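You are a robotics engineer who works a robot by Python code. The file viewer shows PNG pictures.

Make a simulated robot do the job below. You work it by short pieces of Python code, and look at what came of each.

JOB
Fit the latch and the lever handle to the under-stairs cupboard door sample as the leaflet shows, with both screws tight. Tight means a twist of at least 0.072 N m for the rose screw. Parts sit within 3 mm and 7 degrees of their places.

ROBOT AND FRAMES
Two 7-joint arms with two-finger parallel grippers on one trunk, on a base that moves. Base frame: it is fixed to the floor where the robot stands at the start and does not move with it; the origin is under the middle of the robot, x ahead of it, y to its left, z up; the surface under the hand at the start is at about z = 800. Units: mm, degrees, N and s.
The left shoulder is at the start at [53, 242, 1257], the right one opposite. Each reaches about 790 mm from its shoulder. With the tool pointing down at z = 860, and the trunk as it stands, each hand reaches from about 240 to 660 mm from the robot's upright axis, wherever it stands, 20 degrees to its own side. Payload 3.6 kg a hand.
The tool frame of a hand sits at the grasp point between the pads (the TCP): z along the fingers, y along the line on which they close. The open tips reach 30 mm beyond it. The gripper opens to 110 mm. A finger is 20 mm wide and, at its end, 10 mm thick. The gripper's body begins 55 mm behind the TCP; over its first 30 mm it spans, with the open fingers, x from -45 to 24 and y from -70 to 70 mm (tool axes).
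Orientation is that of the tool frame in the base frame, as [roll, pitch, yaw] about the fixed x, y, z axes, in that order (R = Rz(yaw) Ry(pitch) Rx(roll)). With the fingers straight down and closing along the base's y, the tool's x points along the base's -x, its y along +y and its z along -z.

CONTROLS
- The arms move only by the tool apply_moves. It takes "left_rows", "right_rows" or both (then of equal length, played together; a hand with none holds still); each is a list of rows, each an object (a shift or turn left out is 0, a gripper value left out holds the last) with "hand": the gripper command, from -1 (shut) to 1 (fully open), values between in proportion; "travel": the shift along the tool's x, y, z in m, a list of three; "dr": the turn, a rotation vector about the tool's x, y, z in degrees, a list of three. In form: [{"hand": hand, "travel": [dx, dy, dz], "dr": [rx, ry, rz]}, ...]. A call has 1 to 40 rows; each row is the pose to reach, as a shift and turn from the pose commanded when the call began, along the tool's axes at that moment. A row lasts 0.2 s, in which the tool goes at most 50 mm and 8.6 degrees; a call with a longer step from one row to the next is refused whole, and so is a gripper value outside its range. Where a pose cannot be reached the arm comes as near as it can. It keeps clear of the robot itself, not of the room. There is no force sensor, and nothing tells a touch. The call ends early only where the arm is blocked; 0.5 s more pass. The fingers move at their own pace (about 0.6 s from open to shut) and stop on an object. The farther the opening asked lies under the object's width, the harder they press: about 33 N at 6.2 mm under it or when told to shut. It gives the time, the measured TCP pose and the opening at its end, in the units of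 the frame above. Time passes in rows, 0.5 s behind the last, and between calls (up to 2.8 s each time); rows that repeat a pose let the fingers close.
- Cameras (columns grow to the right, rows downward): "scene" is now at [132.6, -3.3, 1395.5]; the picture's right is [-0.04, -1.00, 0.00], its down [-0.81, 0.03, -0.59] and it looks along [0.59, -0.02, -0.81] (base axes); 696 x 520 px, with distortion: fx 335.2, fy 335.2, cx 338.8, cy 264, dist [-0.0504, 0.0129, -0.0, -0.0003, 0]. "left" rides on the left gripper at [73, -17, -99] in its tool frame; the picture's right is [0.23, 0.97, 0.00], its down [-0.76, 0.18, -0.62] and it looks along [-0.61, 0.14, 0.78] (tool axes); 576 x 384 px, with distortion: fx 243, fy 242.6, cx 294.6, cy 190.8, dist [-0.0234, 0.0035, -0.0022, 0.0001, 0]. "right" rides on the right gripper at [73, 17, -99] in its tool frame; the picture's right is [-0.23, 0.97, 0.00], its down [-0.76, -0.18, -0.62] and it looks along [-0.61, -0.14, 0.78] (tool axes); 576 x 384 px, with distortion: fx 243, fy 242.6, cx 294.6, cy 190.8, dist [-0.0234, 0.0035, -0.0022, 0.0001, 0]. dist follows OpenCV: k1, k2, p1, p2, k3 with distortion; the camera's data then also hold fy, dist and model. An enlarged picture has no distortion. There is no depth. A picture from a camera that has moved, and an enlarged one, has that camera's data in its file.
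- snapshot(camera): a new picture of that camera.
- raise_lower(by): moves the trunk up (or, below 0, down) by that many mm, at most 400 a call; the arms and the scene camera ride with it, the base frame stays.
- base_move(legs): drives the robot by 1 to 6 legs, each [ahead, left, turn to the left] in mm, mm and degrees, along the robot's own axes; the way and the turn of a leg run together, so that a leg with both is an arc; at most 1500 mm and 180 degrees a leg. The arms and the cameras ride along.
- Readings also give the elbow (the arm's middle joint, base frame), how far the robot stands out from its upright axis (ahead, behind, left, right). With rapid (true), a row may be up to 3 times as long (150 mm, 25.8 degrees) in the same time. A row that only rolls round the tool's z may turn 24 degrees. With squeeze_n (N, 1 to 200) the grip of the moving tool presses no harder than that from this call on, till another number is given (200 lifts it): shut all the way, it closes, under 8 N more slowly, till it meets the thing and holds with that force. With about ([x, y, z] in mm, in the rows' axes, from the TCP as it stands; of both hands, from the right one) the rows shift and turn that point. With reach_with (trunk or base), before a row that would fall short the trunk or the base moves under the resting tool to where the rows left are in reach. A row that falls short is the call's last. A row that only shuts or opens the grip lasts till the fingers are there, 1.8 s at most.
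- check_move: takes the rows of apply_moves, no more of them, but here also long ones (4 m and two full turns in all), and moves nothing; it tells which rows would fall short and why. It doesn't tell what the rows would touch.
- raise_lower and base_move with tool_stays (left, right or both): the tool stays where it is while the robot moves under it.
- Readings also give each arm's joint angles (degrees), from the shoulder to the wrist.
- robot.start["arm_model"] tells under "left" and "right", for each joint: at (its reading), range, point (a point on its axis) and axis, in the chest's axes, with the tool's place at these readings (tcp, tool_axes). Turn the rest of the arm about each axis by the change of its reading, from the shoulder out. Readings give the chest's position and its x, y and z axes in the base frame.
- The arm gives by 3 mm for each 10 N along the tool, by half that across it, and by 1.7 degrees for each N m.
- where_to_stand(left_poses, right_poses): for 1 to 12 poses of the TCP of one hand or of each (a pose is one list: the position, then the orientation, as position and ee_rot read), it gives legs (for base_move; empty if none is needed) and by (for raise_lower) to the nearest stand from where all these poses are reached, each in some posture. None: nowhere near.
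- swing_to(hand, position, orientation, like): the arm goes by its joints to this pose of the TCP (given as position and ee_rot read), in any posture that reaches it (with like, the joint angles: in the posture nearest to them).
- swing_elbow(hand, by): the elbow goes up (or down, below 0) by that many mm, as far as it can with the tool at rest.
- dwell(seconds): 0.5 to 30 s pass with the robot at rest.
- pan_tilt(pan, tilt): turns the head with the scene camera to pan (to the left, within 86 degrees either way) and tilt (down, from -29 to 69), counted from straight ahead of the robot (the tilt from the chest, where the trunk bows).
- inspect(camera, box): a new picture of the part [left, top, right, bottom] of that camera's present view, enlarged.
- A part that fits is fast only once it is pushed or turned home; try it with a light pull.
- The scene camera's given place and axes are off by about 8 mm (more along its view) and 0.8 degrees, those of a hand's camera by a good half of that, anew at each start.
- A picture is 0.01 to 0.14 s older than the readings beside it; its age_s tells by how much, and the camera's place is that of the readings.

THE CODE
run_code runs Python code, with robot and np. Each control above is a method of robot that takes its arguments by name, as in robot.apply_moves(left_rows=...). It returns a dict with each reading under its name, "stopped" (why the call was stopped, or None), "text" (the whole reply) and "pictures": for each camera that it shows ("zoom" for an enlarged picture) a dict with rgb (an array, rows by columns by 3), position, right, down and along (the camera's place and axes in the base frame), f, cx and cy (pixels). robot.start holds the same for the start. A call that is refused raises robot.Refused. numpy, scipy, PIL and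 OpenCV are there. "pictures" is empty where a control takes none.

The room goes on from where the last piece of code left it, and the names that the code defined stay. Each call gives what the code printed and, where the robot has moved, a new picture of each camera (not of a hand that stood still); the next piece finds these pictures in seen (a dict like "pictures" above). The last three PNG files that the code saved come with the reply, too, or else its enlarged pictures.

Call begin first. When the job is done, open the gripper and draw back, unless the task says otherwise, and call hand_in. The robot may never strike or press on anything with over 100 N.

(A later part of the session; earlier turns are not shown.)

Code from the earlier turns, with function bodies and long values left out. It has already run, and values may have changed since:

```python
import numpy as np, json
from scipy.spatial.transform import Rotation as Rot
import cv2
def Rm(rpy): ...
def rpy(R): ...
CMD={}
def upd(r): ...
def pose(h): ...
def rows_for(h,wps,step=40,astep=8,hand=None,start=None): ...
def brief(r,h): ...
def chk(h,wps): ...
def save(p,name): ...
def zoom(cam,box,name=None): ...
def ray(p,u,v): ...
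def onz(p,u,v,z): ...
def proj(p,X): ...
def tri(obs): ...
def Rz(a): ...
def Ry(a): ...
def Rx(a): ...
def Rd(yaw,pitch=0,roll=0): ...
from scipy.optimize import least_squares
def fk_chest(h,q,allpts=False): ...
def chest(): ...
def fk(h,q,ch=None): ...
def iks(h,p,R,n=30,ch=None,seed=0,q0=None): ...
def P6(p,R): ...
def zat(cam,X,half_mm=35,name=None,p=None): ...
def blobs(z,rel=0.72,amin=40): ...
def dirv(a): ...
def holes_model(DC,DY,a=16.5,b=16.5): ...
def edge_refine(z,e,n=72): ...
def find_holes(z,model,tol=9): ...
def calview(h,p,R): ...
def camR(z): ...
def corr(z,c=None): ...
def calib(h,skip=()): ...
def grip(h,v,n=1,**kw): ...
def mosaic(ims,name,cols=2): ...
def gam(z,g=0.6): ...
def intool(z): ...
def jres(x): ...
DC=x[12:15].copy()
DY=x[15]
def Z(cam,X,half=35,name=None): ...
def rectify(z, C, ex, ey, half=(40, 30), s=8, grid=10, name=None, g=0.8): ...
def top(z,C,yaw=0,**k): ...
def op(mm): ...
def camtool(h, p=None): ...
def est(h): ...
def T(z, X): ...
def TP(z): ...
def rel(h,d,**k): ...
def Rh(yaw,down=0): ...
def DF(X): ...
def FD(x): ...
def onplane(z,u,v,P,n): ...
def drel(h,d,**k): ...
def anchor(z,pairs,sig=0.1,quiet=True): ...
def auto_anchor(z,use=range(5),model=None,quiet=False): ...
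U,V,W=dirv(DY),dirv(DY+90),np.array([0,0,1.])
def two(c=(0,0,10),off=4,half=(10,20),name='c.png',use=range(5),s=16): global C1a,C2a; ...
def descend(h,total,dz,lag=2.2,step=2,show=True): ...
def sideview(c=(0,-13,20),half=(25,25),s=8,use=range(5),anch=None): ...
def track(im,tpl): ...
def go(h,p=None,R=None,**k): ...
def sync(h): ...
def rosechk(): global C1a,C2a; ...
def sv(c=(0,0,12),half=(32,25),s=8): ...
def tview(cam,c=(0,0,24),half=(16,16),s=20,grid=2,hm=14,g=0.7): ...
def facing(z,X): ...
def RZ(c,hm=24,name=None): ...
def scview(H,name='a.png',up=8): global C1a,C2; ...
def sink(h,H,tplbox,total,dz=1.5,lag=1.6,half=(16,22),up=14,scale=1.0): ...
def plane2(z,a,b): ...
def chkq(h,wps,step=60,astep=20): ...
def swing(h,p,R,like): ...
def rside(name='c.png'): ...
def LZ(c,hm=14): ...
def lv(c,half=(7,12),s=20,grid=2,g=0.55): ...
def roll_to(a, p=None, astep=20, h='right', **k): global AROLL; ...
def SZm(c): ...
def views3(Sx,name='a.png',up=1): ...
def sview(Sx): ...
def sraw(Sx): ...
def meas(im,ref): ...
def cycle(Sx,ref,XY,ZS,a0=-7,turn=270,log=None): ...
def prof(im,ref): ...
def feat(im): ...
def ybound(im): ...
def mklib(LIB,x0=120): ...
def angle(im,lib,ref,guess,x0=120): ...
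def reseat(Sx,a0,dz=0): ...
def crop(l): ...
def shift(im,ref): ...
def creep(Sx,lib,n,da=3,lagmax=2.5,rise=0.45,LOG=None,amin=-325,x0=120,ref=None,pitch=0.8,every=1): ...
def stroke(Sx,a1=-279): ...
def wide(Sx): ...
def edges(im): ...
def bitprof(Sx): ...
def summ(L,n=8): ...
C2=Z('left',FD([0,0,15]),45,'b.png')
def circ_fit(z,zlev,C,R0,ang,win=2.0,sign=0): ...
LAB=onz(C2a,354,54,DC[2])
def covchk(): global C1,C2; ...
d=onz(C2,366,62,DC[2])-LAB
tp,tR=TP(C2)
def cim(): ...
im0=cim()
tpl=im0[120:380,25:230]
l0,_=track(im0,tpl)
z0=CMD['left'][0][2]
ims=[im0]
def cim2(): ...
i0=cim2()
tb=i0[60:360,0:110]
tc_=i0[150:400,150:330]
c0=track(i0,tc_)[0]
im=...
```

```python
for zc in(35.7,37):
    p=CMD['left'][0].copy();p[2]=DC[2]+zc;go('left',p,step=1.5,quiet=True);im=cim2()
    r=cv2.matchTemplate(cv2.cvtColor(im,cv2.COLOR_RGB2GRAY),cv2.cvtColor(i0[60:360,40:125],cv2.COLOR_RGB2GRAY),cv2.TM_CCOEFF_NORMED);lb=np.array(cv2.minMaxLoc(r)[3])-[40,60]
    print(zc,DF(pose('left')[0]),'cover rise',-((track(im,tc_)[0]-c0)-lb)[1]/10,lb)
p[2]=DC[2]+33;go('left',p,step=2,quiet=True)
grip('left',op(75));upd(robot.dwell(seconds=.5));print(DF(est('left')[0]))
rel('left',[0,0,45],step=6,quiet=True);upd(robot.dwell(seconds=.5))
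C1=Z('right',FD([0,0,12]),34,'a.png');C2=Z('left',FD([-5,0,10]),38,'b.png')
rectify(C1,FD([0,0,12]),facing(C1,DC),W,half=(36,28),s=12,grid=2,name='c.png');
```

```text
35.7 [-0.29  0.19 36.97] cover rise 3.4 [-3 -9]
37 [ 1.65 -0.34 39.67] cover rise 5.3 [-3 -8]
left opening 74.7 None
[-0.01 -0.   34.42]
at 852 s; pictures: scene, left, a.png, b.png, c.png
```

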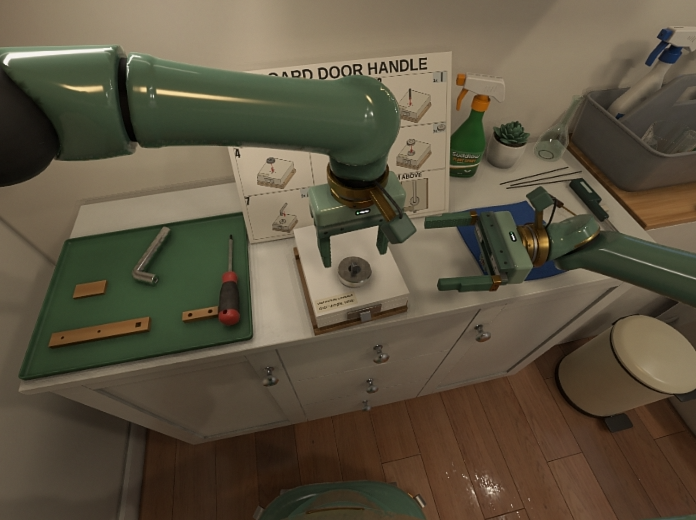

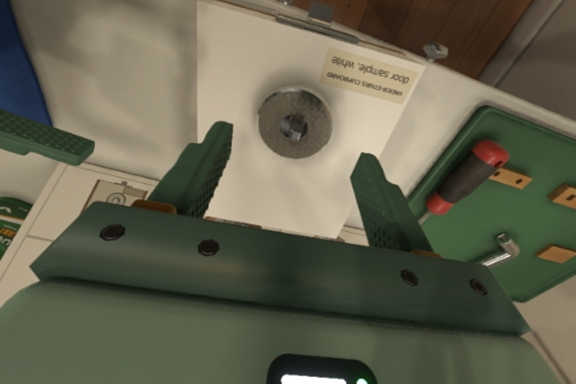

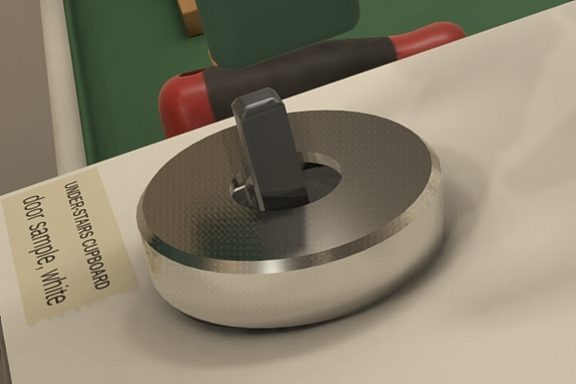

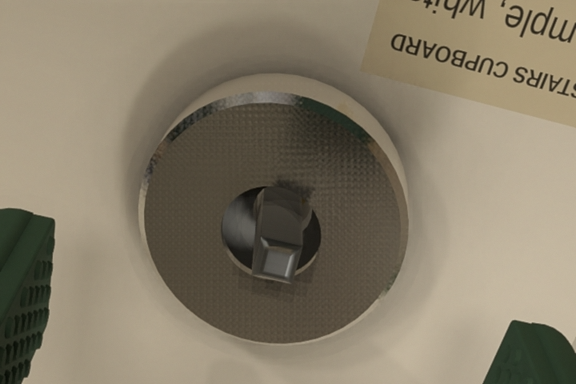

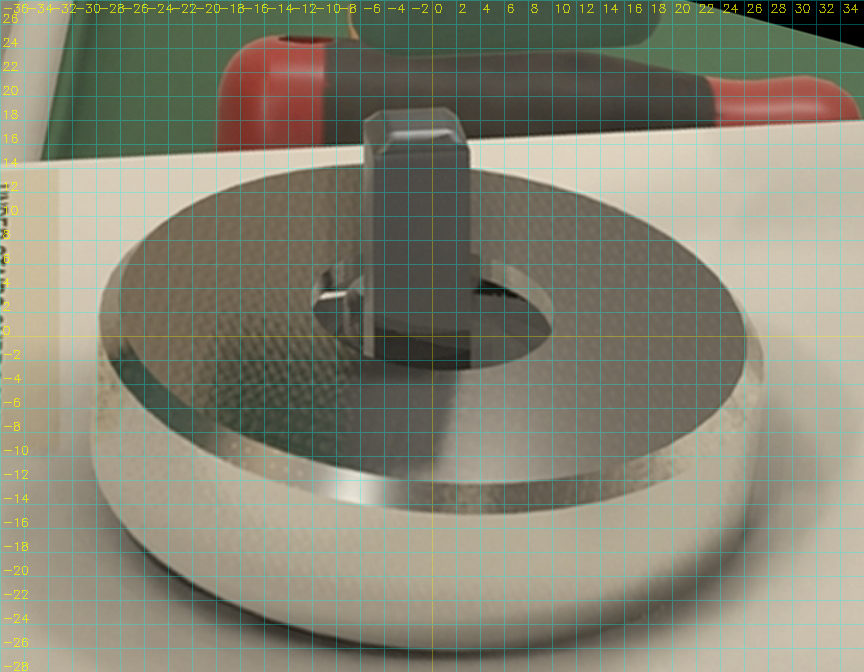

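```python
C1a=anchor(C1,[((256,97),FD([-0.3,-0.5,30]))],quiet=False)
C2a=anchor(C2,[((277,262),FD([-0.3,-0.5,30])),((360,70),LAB)],quiet=False)
ptsR=[(146,212),(160,170),(200,140),(250,121),(340,110),(400,124),(431,163),(410,208),(350,243),(280,259),(200,259),(165,242)]
holeR=[(230,190),(342,174),(287,208),(315,152)]
ptsL=[(145,215),(160,160),(200,120),(270,103),(340,122),(385,170),(401,230),(380,295),(330,333),(275,343),(200,318),(160,268)]
holeL=[(221,228),(321,238),(250,277),(250,188)]
def fitcov():
    def res(x):
        C=FD(x[:3]);n=Rz(DY)@np.array([x[3],x[4],1.]);n/=np.linalg.norm(n);out=[]
        for z,pts,R in((C1a,ptsR,25.6),(C1a,holeR,10),(C2a,ptsL,25.6),(C2a,holeL,10)):
            out+=[np.linalg.norm(onplane(z,u,v,C,n)-C)-R for u,v in pts]
        return out
    s=least_squares(res,[0,0,14,0,0],loss='soft_l1',f_scale=0.3);print(s.x[:3],np.degrees(s.x[3:]),np.std(s.fun))
fitcov()
Z('scene',FD([0,0,10]),36,'a.png');
```

```text
anchor shift [ 0.97  0.04 -0.11] rms 0.0068756489476261735
anchor shift [-0.92 -0.07 -0.14] rms 0.0842051999061052
[ 0.97 -1.75 14.98] [ 3.28 -5.63] 0.28315071834536837
at 852 s; pictures: a.png
```

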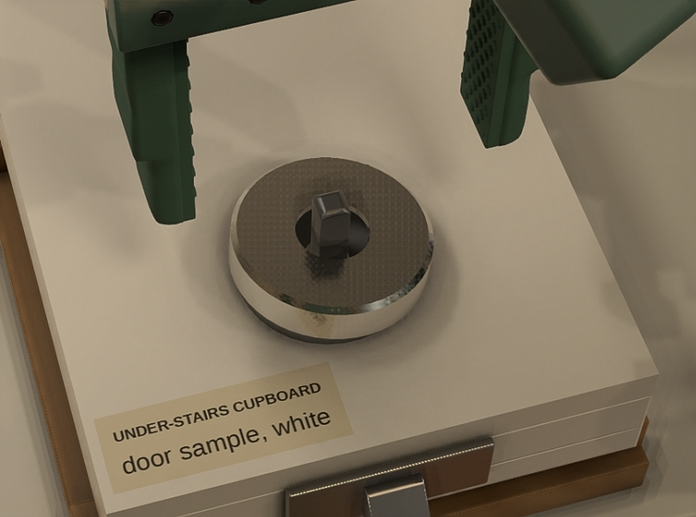

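```python
n=Rz(DY)@np.array([np.radians(3.28),np.radians(-5.63),1]);n/=np.linalg.norm(n);Cc=FD([0.97,-1.75,14.98])
ax=np.cross(W,n);Rt=Rot.from_rotvec(ax/np.linalg.norm(ax)*np.arcsin(np.linalg.norm(ax))).as_matrix()@Rd(DY)
go('left',Cc+n*50,Rt,step=8,astep=3,hand=op(66),quiet=True)
go('left',Cc+n*21.5,Rt,step=3);upd(robot.dwell(seconds=.5))
a,z=tview('left',(0,0,21.5),half=(38,34),s=8,grid=5,hm=36);save(a,'a.png');print(DF(TP(z)[0]),DF(Cc+n*21.5))
Z('right',FD([0,0,12]),36,'b.png');
```

```text
left t 855.5 pos [516.5, -239.7, 910.0] rot [174.5, -3.2, -167.4] open 65.7 q [98.8, -3.7, -108.3, 72.4, 127.3, -93.7, 114.9] stopped None
[ 1.38 -4.22 38.44] [ 2.19 -3.85 36.34]
at 856 s; pictures: scene, left, a.png, b.png
```

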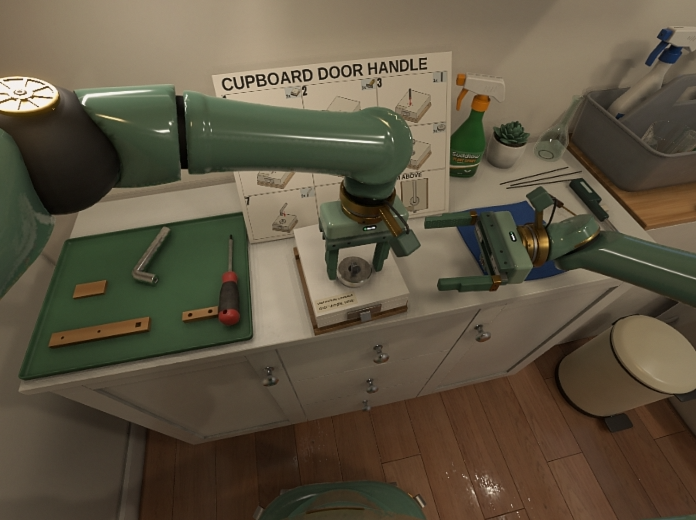

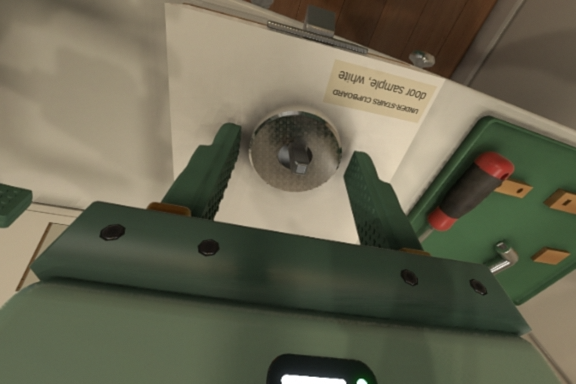

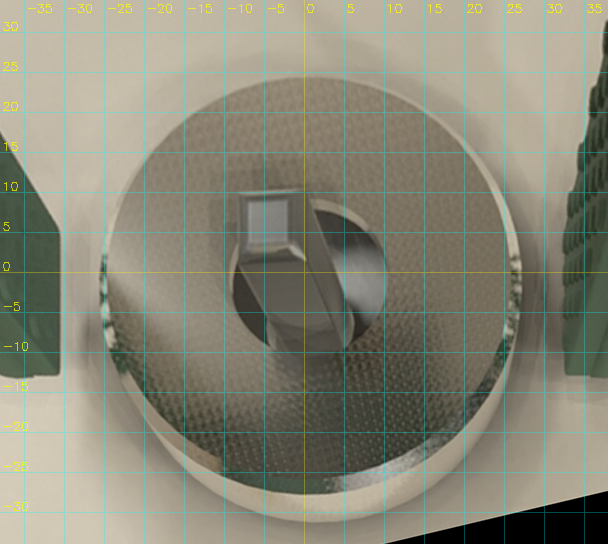

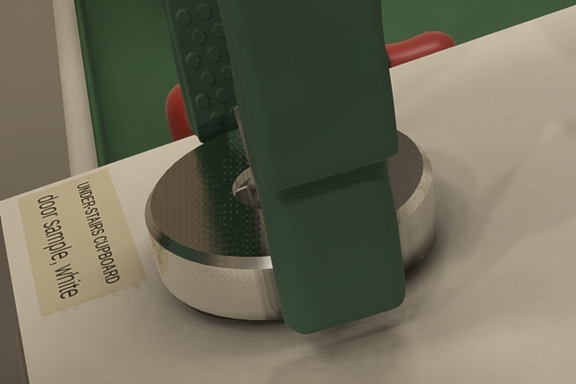

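```python
rel('left',-n*2.5,step=1.5,quiet=True)
grip('left',-1,squeeze_n=33);upd(robot.dwell(seconds=.5))
rel('left',n*9,step=2,quiet=True)
go('left',FD([0,-0.2,42]),Rd(DY),step=2,astep=2);upd(robot.dwell(seconds=.5))
a,z=tview('left',(0,0,21),half=(34,32),s=8,grid=5,hm=36)
covchk();save(a,'b.png')
```

```text
left opening 53.9 None
left t 860.8 pos [515.0, -235.0, 914.4] rot [-180.0, 0.4, -167.5] open 53.9 q [99.7, 1.3, -107.4, 81.6, 119.1, -86.8, 117.3] stopped None
cover (unanchored) [-1.04  0.5  23.95] [-0.  -0.2 42. ]
at 861 s; pictures: scene, left, a.png, c.png, b.png
```

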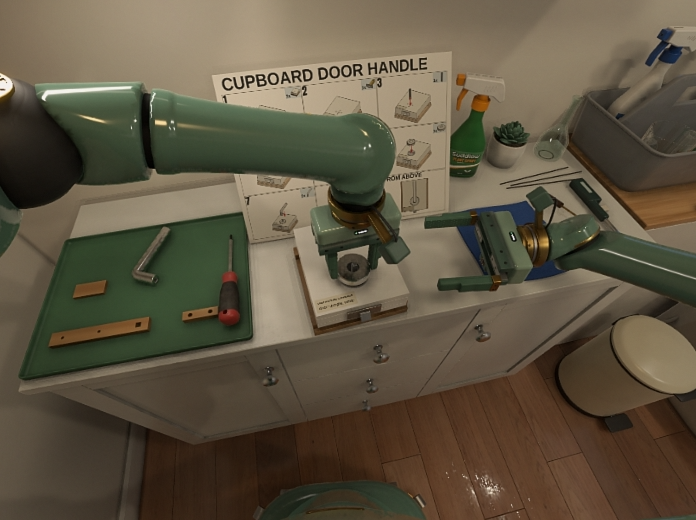

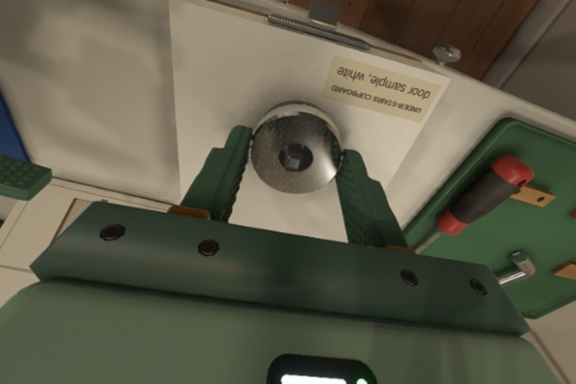

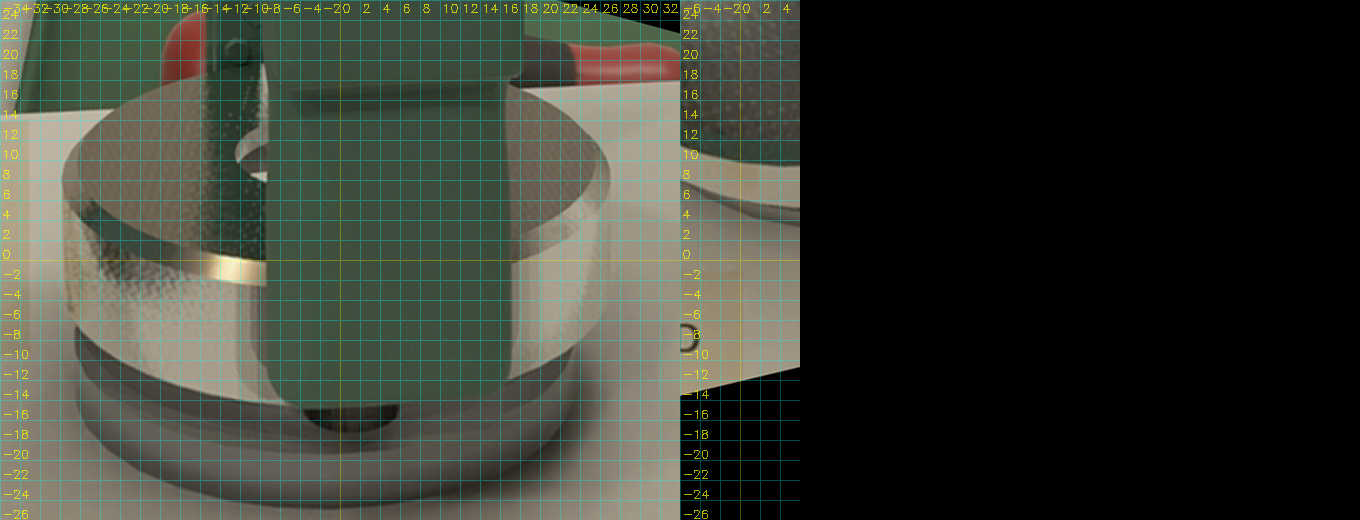

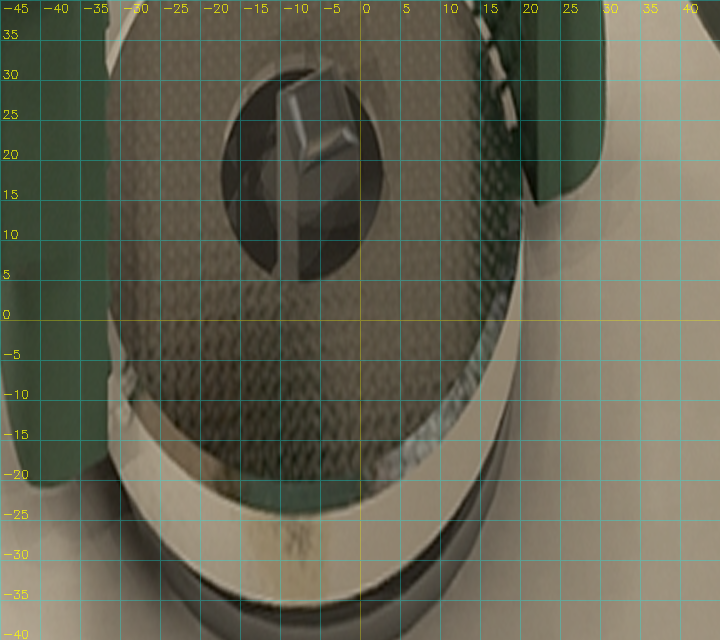

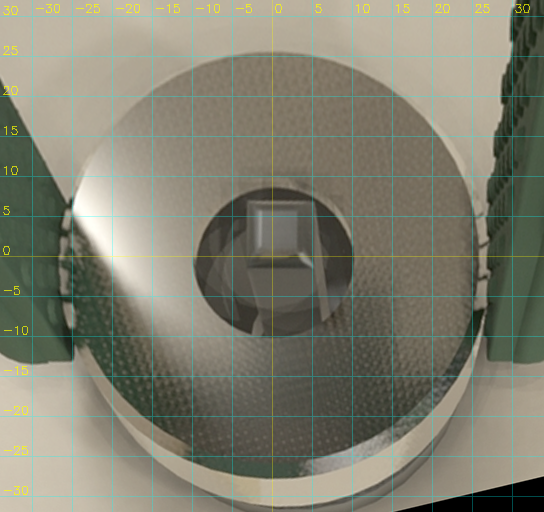

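```python
drel('left',[-1.4,-1.4,-2.5],step=1,quiet=True);upd(robot.dwell(seconds=.5));covchk()
```

```text
cover (unanchored) [-2.94 -1.37 20.82] [-1.4 -1.6 39.5]
at 863 s; pictures: scene, left, b.png, a.png, c.png
```

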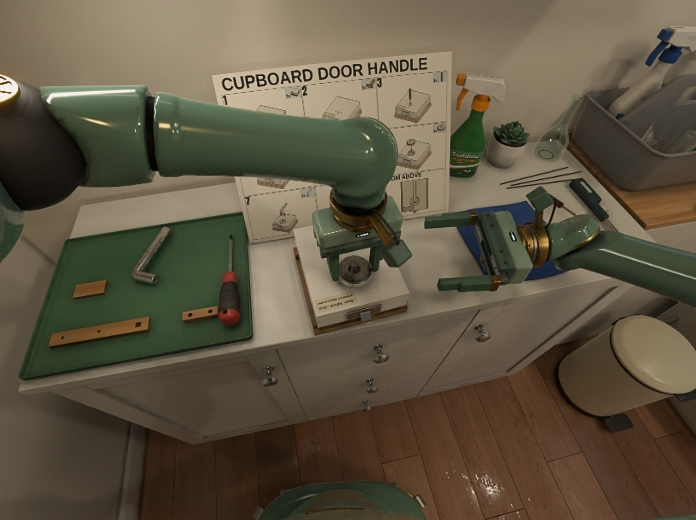

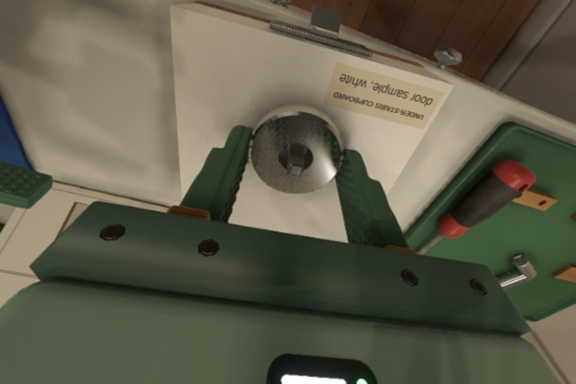

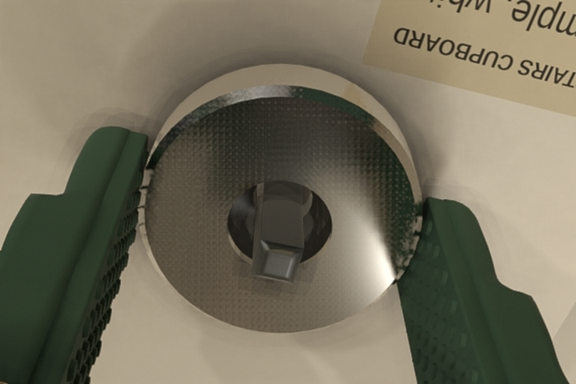

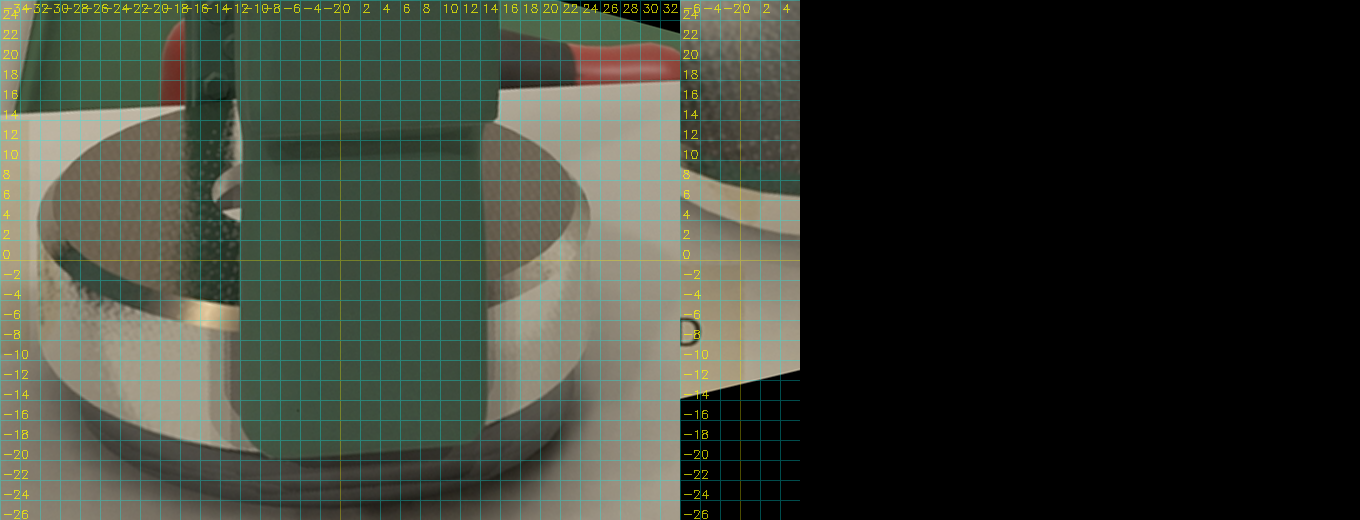

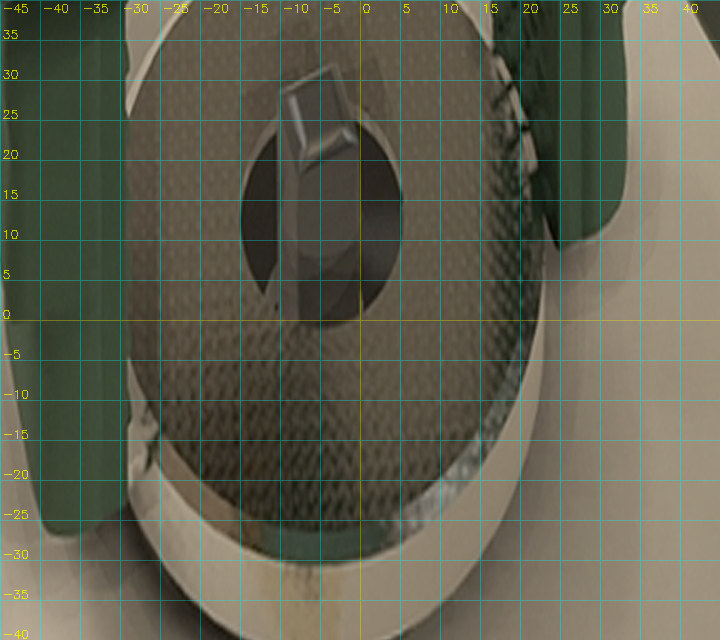

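```python
drel('left',[0.9,0.4,-0.3],step=1,quiet=True);upd(robot.dwell(seconds=.5));covchk()
```

```text
cover (unanchored) [-1.46 -0.06 20.87] [-0.5 -1.2 39.2]
at 864 s; pictures: scene, b.png, a.png, c.png
```

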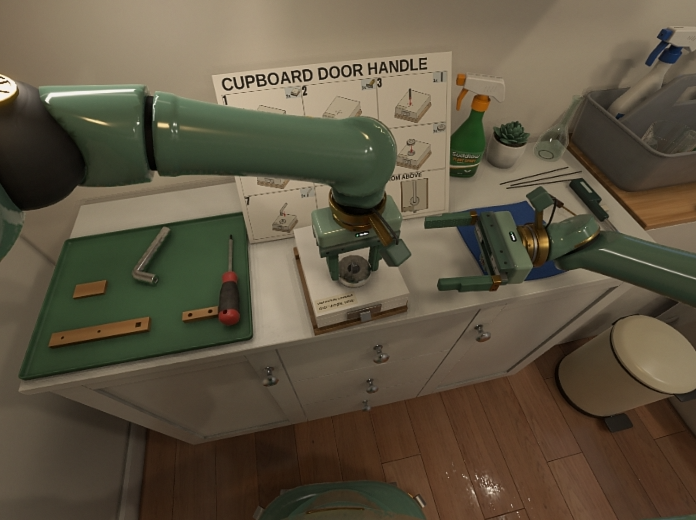

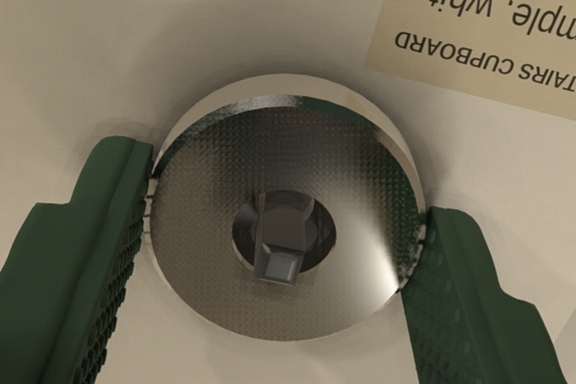

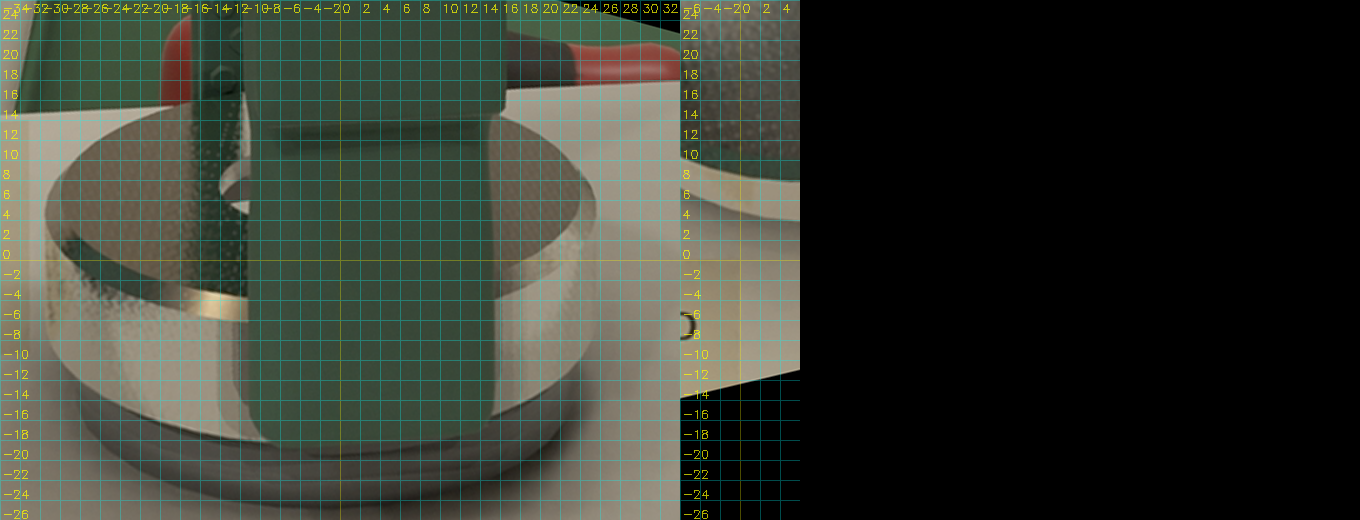

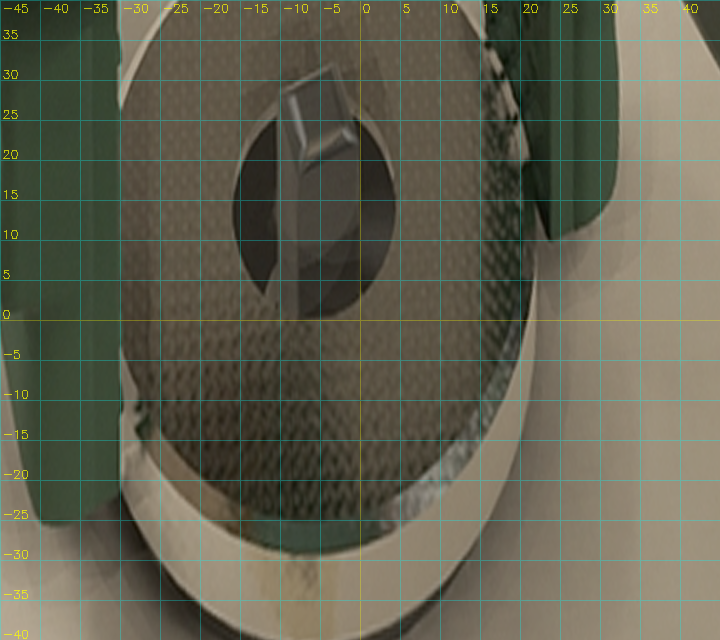

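```python
drel('left',[0.2,0,0],step=1,quiet=True)
i0=cim2();tc_=i0[100:380,150:330];c0=track(i0,tc_)[0];z0=CMD['left'][0][2]
for i in range(9):
    rel('left',[0,0,-1.5],step=1.5,quiet=True);im=cim2()
    r=cv2.matchTemplate(cv2.cvtColor(im,cv2.COLOR_RGB2GRAY),cv2.cvtColor(i0[60:360,40:125],cv2.COLOR_RGB2GRAY),cv2.TM_CCOEFF_NORMED);lb=np.array(cv2.minMaxLoc(r)[3])-[40,60]
    mv=((track(im,tc_)[0]-c0)-lb)/10
    print(DF(CMD['left'][0]),DF(pose('left')[0]),'cmd',z0-CMD['left'][0][2],'moved',mv)
    if z0-CMD['left'][0][2]-mv[1]>5: break
mosaic([i0,im],'a.png',1)
```

```text
[-0.3 -1.2 37.7] [-0.75 -0.53 40.07] cmd 1.5 moved [0.4 1.8]
[-0.3 -1.2 36.2] [-1.67 -0.53 39.07] cmd 3.0 moved [-0.5  3.5]
[-0.3 -1.2 34.7] [-1.65 -0.43 39.07] cmd 4.5 moved [-0.4  3.5]
[-0.3 -1.2 33.2] [-1.67 -0.53 38.97] cmd 6.0 moved [-0.4  3.6]
[-0.3 -1.2 31.7] [-1.67 -0.53 38.87] cmd 7.5 moved [-0.4  3.8]
[-0.3 -1.2 30.2] [-2.52 -0.65 37.77] cmd 9.0 moved [-0.4  5.9]
[-0.3 -1.2 28.7] [-2.11 -0.64 36.47] cmd 10.5 moved [0.  7.1]
[-0.3 -1.2 27.2] [-2.17 -1.85 35.37] cmd 12.0 moved [0.5 8. ]
[-0.3 -1.2 25.7] [ 0.57 -0.1  31.77] cmd 13.5 moved [0.7 7.4]
at 868 s; pictures: scene, left, a.png
```

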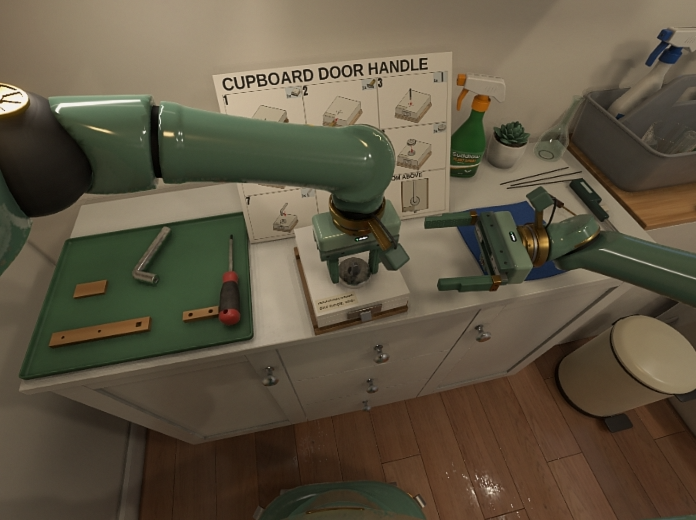

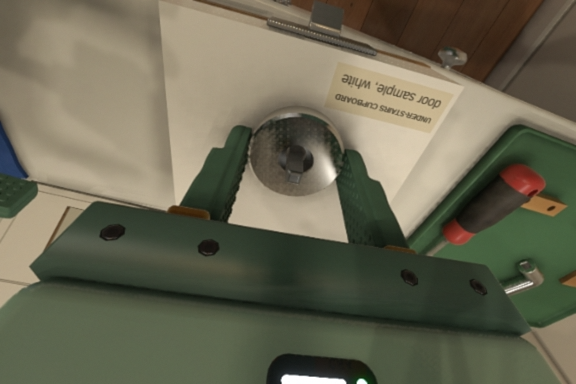

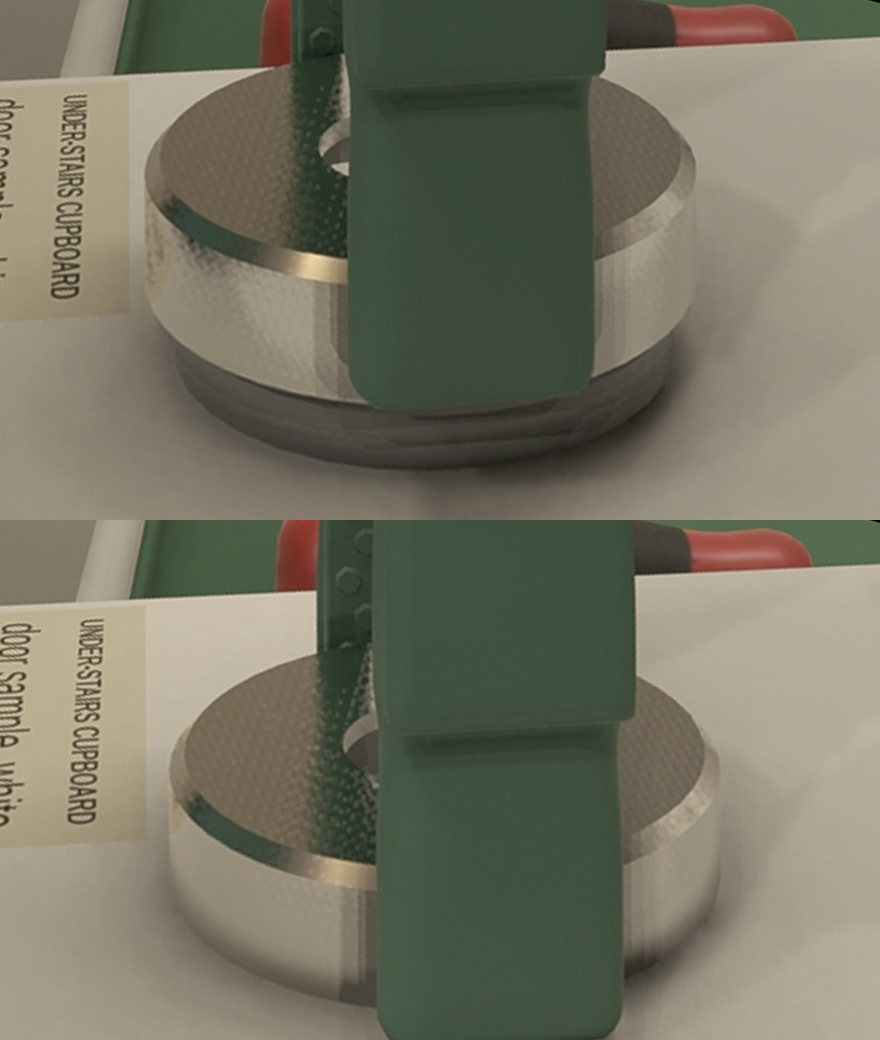

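```python
rel('left',[0,0,4.5],step=2,quiet=True)
grip('left',op(66))
go('left',FD([0,-0.2,55]),step=4,quiet=True)
grip('left',op(30))
go('left',FD([0,-0.2,44]),step=3,quiet=True)
print(descend('left',12,1.5,lag=8,step=1.5))
go('left',FD([0,-0.2,60]),step=4,quiet=True);grip('left',op(75));go('left',FD([0,0,80]),step=8,quiet=True);upd(robot.dwell(seconds=.5))
C1=Z('right',FD([0,0,12]),34,'a.png');C2=Z('left',FD([-5,0,10]),38,'b.png');Z('scene',FD([0,0,10]),36,'c.png');
```

```text
left opening 65.6 None
left opening 29.3 None
cmd [-0.  -0.2 42.5] meas [-0.25 -0.12 45.07] lag 0.7 open 29.3
cmd [-0.  -0.2 41. ] meas [-1.4   0.23 44.17] lag 1.3 open 29.3
cmd [-0.  -0.2 39.5] meas [ 0.42  0.14 43.57] lag 2.2 open 29.3
cmd [-0.  -0.2 38. ] meas [ 0.32  0.16 43.57] lag 3.7 open 29.3
cmd [-0.  -0.2 36.5] meas [ 0.2   0.08 43.57] lag 5.2 open 29.3
cmd [-0.  -0.2 35. ] meas [ 0.2   0.08 43.47] lag 6.6 open 29.3
cmd [-0.  -0.2 33.5] meas [ 0.2   0.08 43.47] lag 8.1 open 29.3
True
left opening 75.7 None
at 881 s; pictures: scene, left, a.png, b.png, c.png
```

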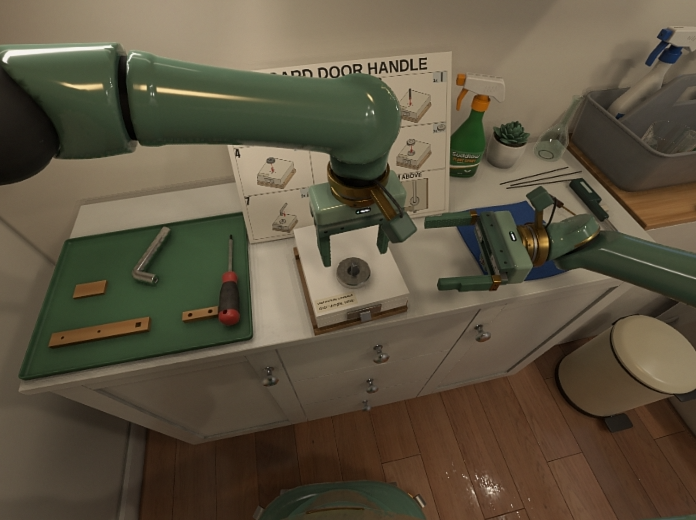

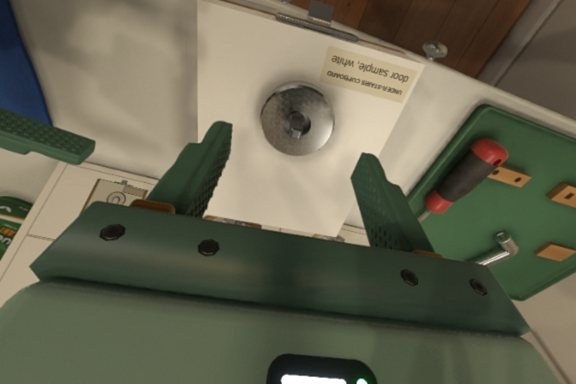

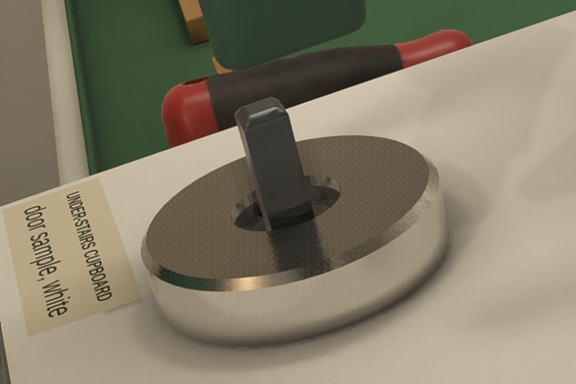

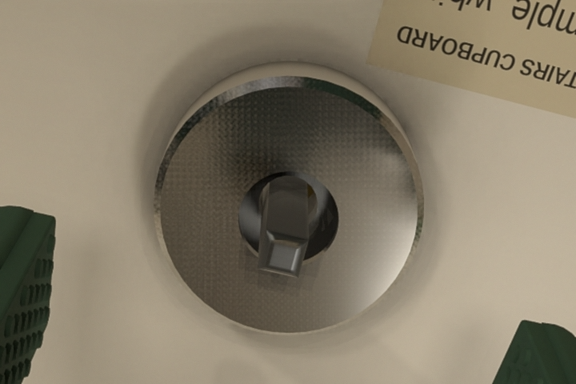

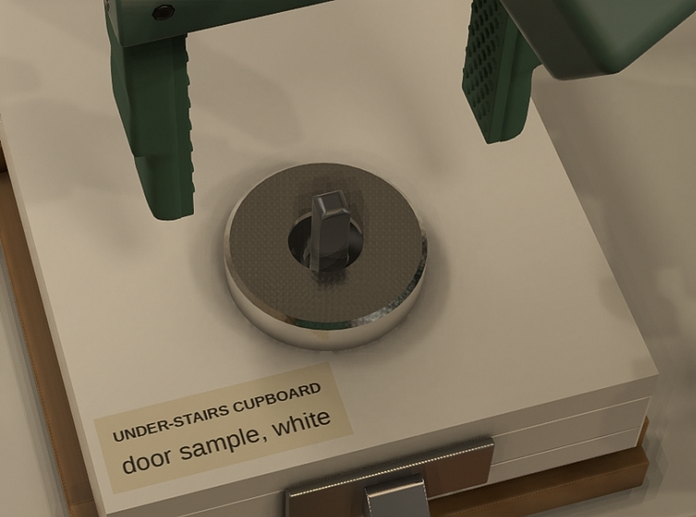

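```python
C1a=anchor(C1,[((261,106),FD([-0.3,-0.5,30]))],quiet=False)
C2a=anchor(C2,[((283,256),FD([-0.3,-0.5,30])),((366,63),LAB)],quiet=False)
ptsR=[(147,238),(165,203),(205,173),(250,151),(350,135),(400,144),(427,175),(400,217),(350,250),(280,273),(210,278),(165,265)]
holeR=[(231,217),(341,186),(287,228),(320,176)]
ptsL=[(161,205),(176,150),(215,107),(285,88),(355,106),(400,155),(417,220),(398,278),(345,321),(290,332),(215,308),(176,262)]
holeL=[(238,214),(339,220),(262,257),(288,172)]
fitcov()
go('left',FD([0,0,130]),step=15,quiet=True)
LV=np.array([600,150,815.])
go('left',[590,150,1000],Rd(8.5),step=25,hand=1,quiet=True)
go('left',[600,150,930],Rd(8.5),step=15);upd(robot.dwell(seconds=.5))
A1=Z('left',LV+[15,0,0],70,'a.png')
go('left',[600,130,925],Rd(80),step=15);upd(robot.dwell(seconds=.5))
A2=Z('left',LV+[15,0,0],70,'b.png');A3=Z('left',[562,135,815],22,'c.png')
```

```text
anchor shift [0.16 0.66 1.81] rms 0.012622798775618485
anchor shift [ 0.38 -0.78  0.09] rms 0.0629630925112575
[-0.23  0.43 12.36] [ 0.25 -1.03] 0.33488485879988267
left t 887.2 pos [597.9, 149.3, 931.4] rot [-179.8, 0.2, -171.3] open 110.2 q [96.5, 50.5, -99.5, 82.3, 118.7, -94.2, 68.8] stopped None
left t 889.9 pos [600.0, 131.0, 926.6] rot [-179.6, -0.1, -99.8] open 110.2 q [102.8, 47.5, -110.2, 83.2, 120.6, -87.1, 140.1] stopped None
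at 890 s; pictures: scene, left, a.png, b.png, c.png
```

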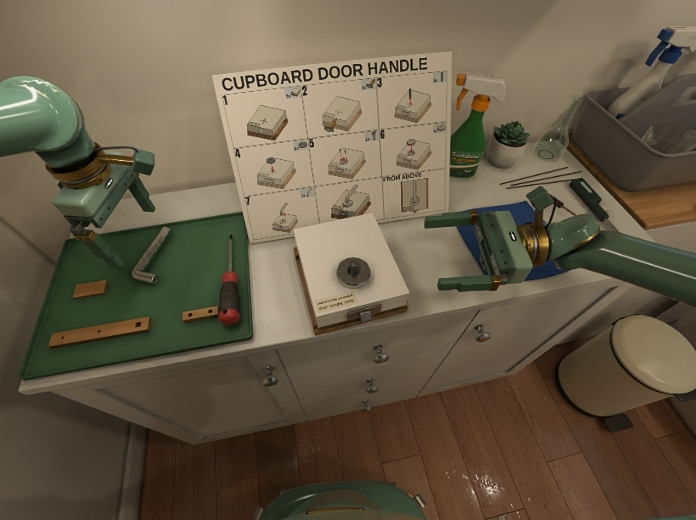

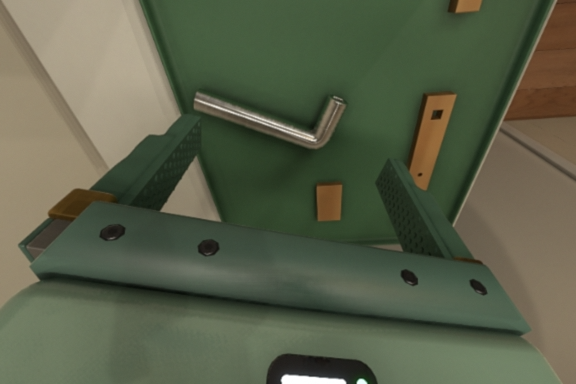

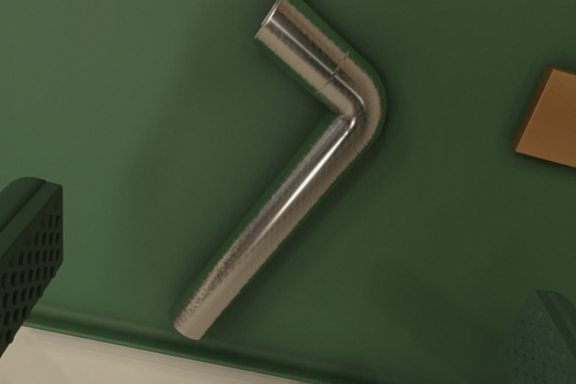

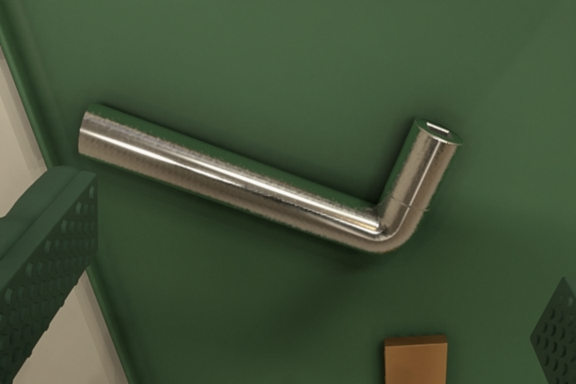

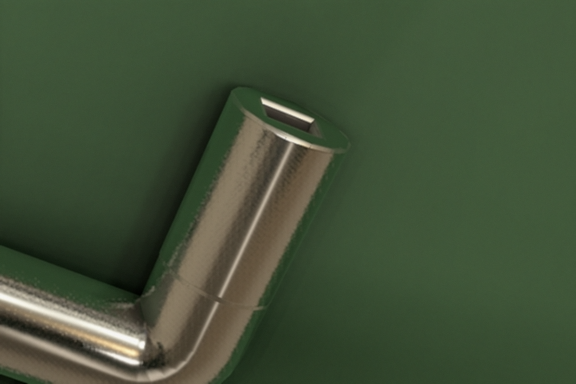

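```python
print(tri([(A1,270,17),(A2,438,131)]))
LZ0=814.5
print(onz(A3,290,119,LZ0),onz(A2,85,130,LZ0),onz(A1,187,328,LZ0))
C0=np.array([620,140,LZ0])
mosaic([top(A1,C0,-17,half=(50,80),s=6,grid=10),top(A2,C0,-17,half=(50,80),s=6,grid=10)],'a.png')
```

```text
(array([563.96, 124.39, 814.31]), [0.04, 0.04])
[563.6  124.32 814.5 ] [686.45 131.9  814.5 ] [687.67 131.55 814.5 ]
at 890 s; pictures: a.png
```

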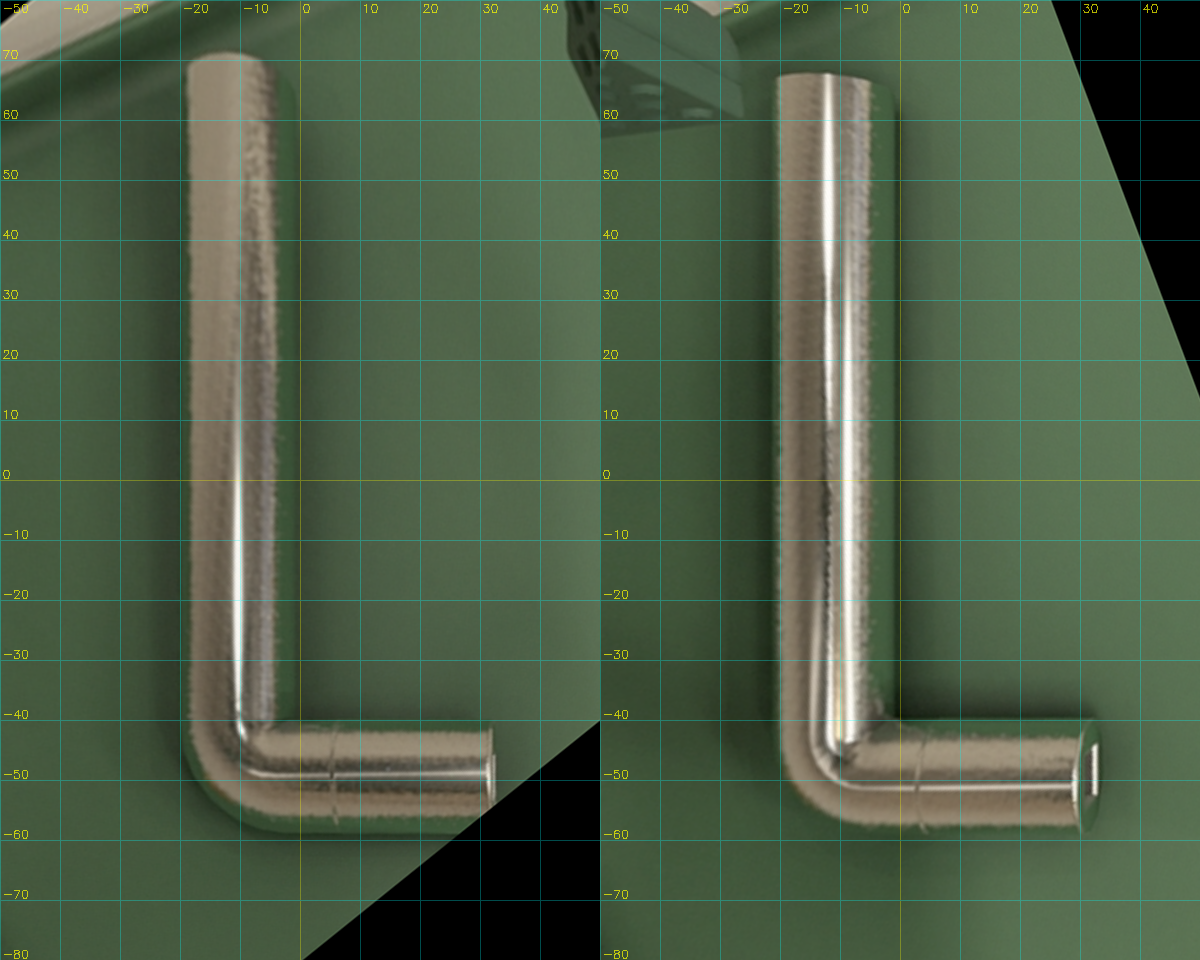

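```python
BY=-16.9;Bv=dirv(BY);CORN=C0+Bv*(-49.3)+dirv(BY+90)*10;GL=CORN+Bv*68;GL[2]=836.2;print(CORN,GL)
def Rroll(a): return Rx(-a)@Rd(0)
chkq('left',[([GL[0],GL[1],930],Rd(-10)),([GL[0],GL[1],930],Rd(-100)),([GL[0],GL[1],930],Rd(BY-180)),(GL,Rd(BY-180))])
chkq('left',[([520,40,1000],Rd(0)),([510,20,1000],Rroll(45)),([490,-30,990],Rroll(90)),([480,-65,980],Rroll(90))])
go('left',[GL[0],GL[1],930],Rd(-10),quiet=True)
go('left',[GL[0],GL[1],930],Rd(-100),quiet=True)
go('left',[GL[0],GL[1],930],Rd(BY-180),hand=op(36))
go('left',[GL[0],GL[1],858],step=8);upd(robot.dwell(seconds=.5))
B1=Z('left',[GL[0],GL[1],LZ0],55);tp,tR=TP(B1);print(tp,rpy(tR))
top(B1,[GL[0],GL[1],LZ0],BY,half=(45,60),s=7,grid=5,name='a.png');
```

```text
[575.74 163.9  814.5 ] [640.8  144.13 836.2 ]
17 left hand would fall short: row 11, 12, 13, 14 (row 11: joint 7 at its end (1 is at the shoulder); short by 0.0 mm and 47.0 degrees; another posture of the arm reaches the last pose; with reach_with the robot looks for a place from which the rows are in reach)
11 every row is in reach
left t 899.6 pos [638.7, 146.2, 934.1] rot [180.0, -0.3, -16.6] open 36.1 q [81.2, 42.1, -71.6, 69.0, 112.1, -111.4, -135.7] stopped None
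left t 901.9 pos [639.7, 145.1, 859.3] rot [180.0, -0.2, -16.6] open 36.1 q [73.8, 38.7, -70.6, 62.7, 103.0, -101.4, -143.5] stopped None
[639.88 146.61 859.55] [179.97  -0.32 -16.59]
at 902 s; pictures: scene, left, a.png
```

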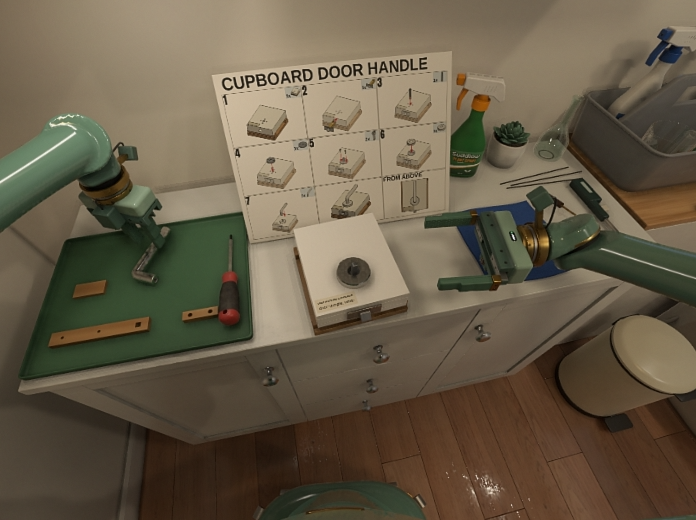

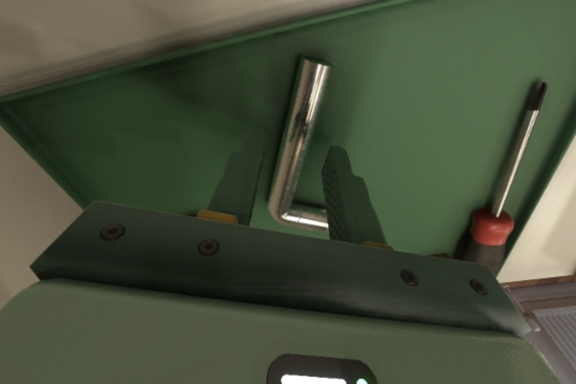

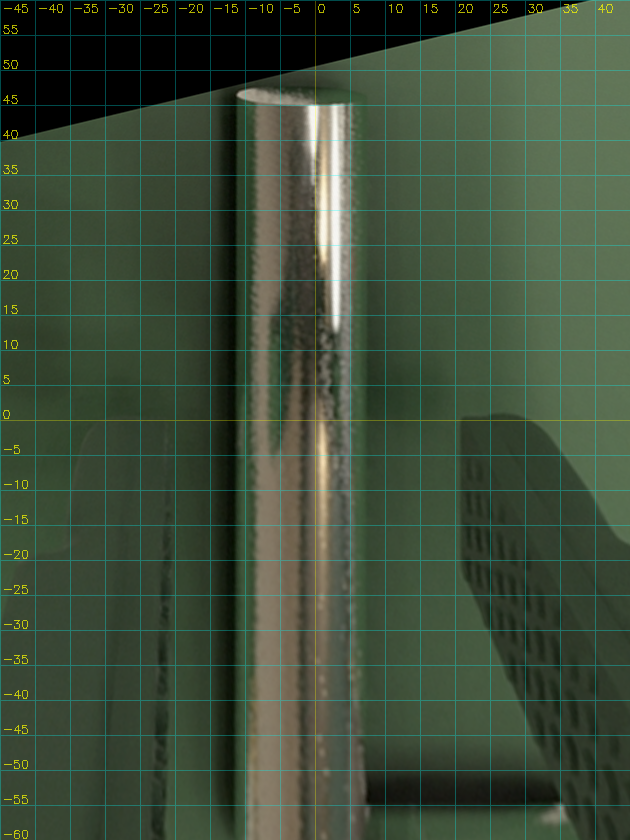

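```python
print(CMD)
print(pose('left'),pose('right'))
```

```text
{'left': (array([640.8 , 144.13, 858.  ]), array([[ 0.96, -0.29, -0.  ],
       [-0.29, -0.96, -0.  ],
       [ 0.  , -0.  , -1.  ]])), 'right': (array([ 522.52, -387.4 ,  910.03]), array([[ 0.  ,  1.  ,  0.05],
       [ 0.09, -0.05,  1.  ],
       [ 1.  ,  0.  , -0.09]]))}
(array([639.8, 145.1, 859.5]), array([[ 0.96, -0.29,  0.  ],
       [-0.29, -0.96, -0.  ],
       [ 0.  ,  0.  , -1.  ]])) (array([ 521.7, -387. ,  911.3]), array([[ 0.  ,  1.  ,  0.04],
       [ 0.09, -0.04,  1.  ],
       [ 1.  , -0.  , -0.09]]))
at 902 s; pictures: none, as the robot has not moved
```

```python
p=robot.snapshot(camera='left')['pictures']['left']
from PIL import Image
Image.fromarray(p['rgb']).resize((1152,768),Image.LANCZOS).save('l.png')
p2=robot.snapshot(camera='scene')['pictures']['scene']
Image.fromarray(p2['rgb']).resize((1044,780),Image.LANCZOS).save('s.png')
z=Z('left',np.array([640.8,144.13,814.5]),50,'z.png')
print(GL,CORN,BY)
```

```text
[640.8  144.13 836.2 ] [575.74 163.9  814.5 ] -16.9
at 902 s; pictures: l.png, s.png, z.png
```

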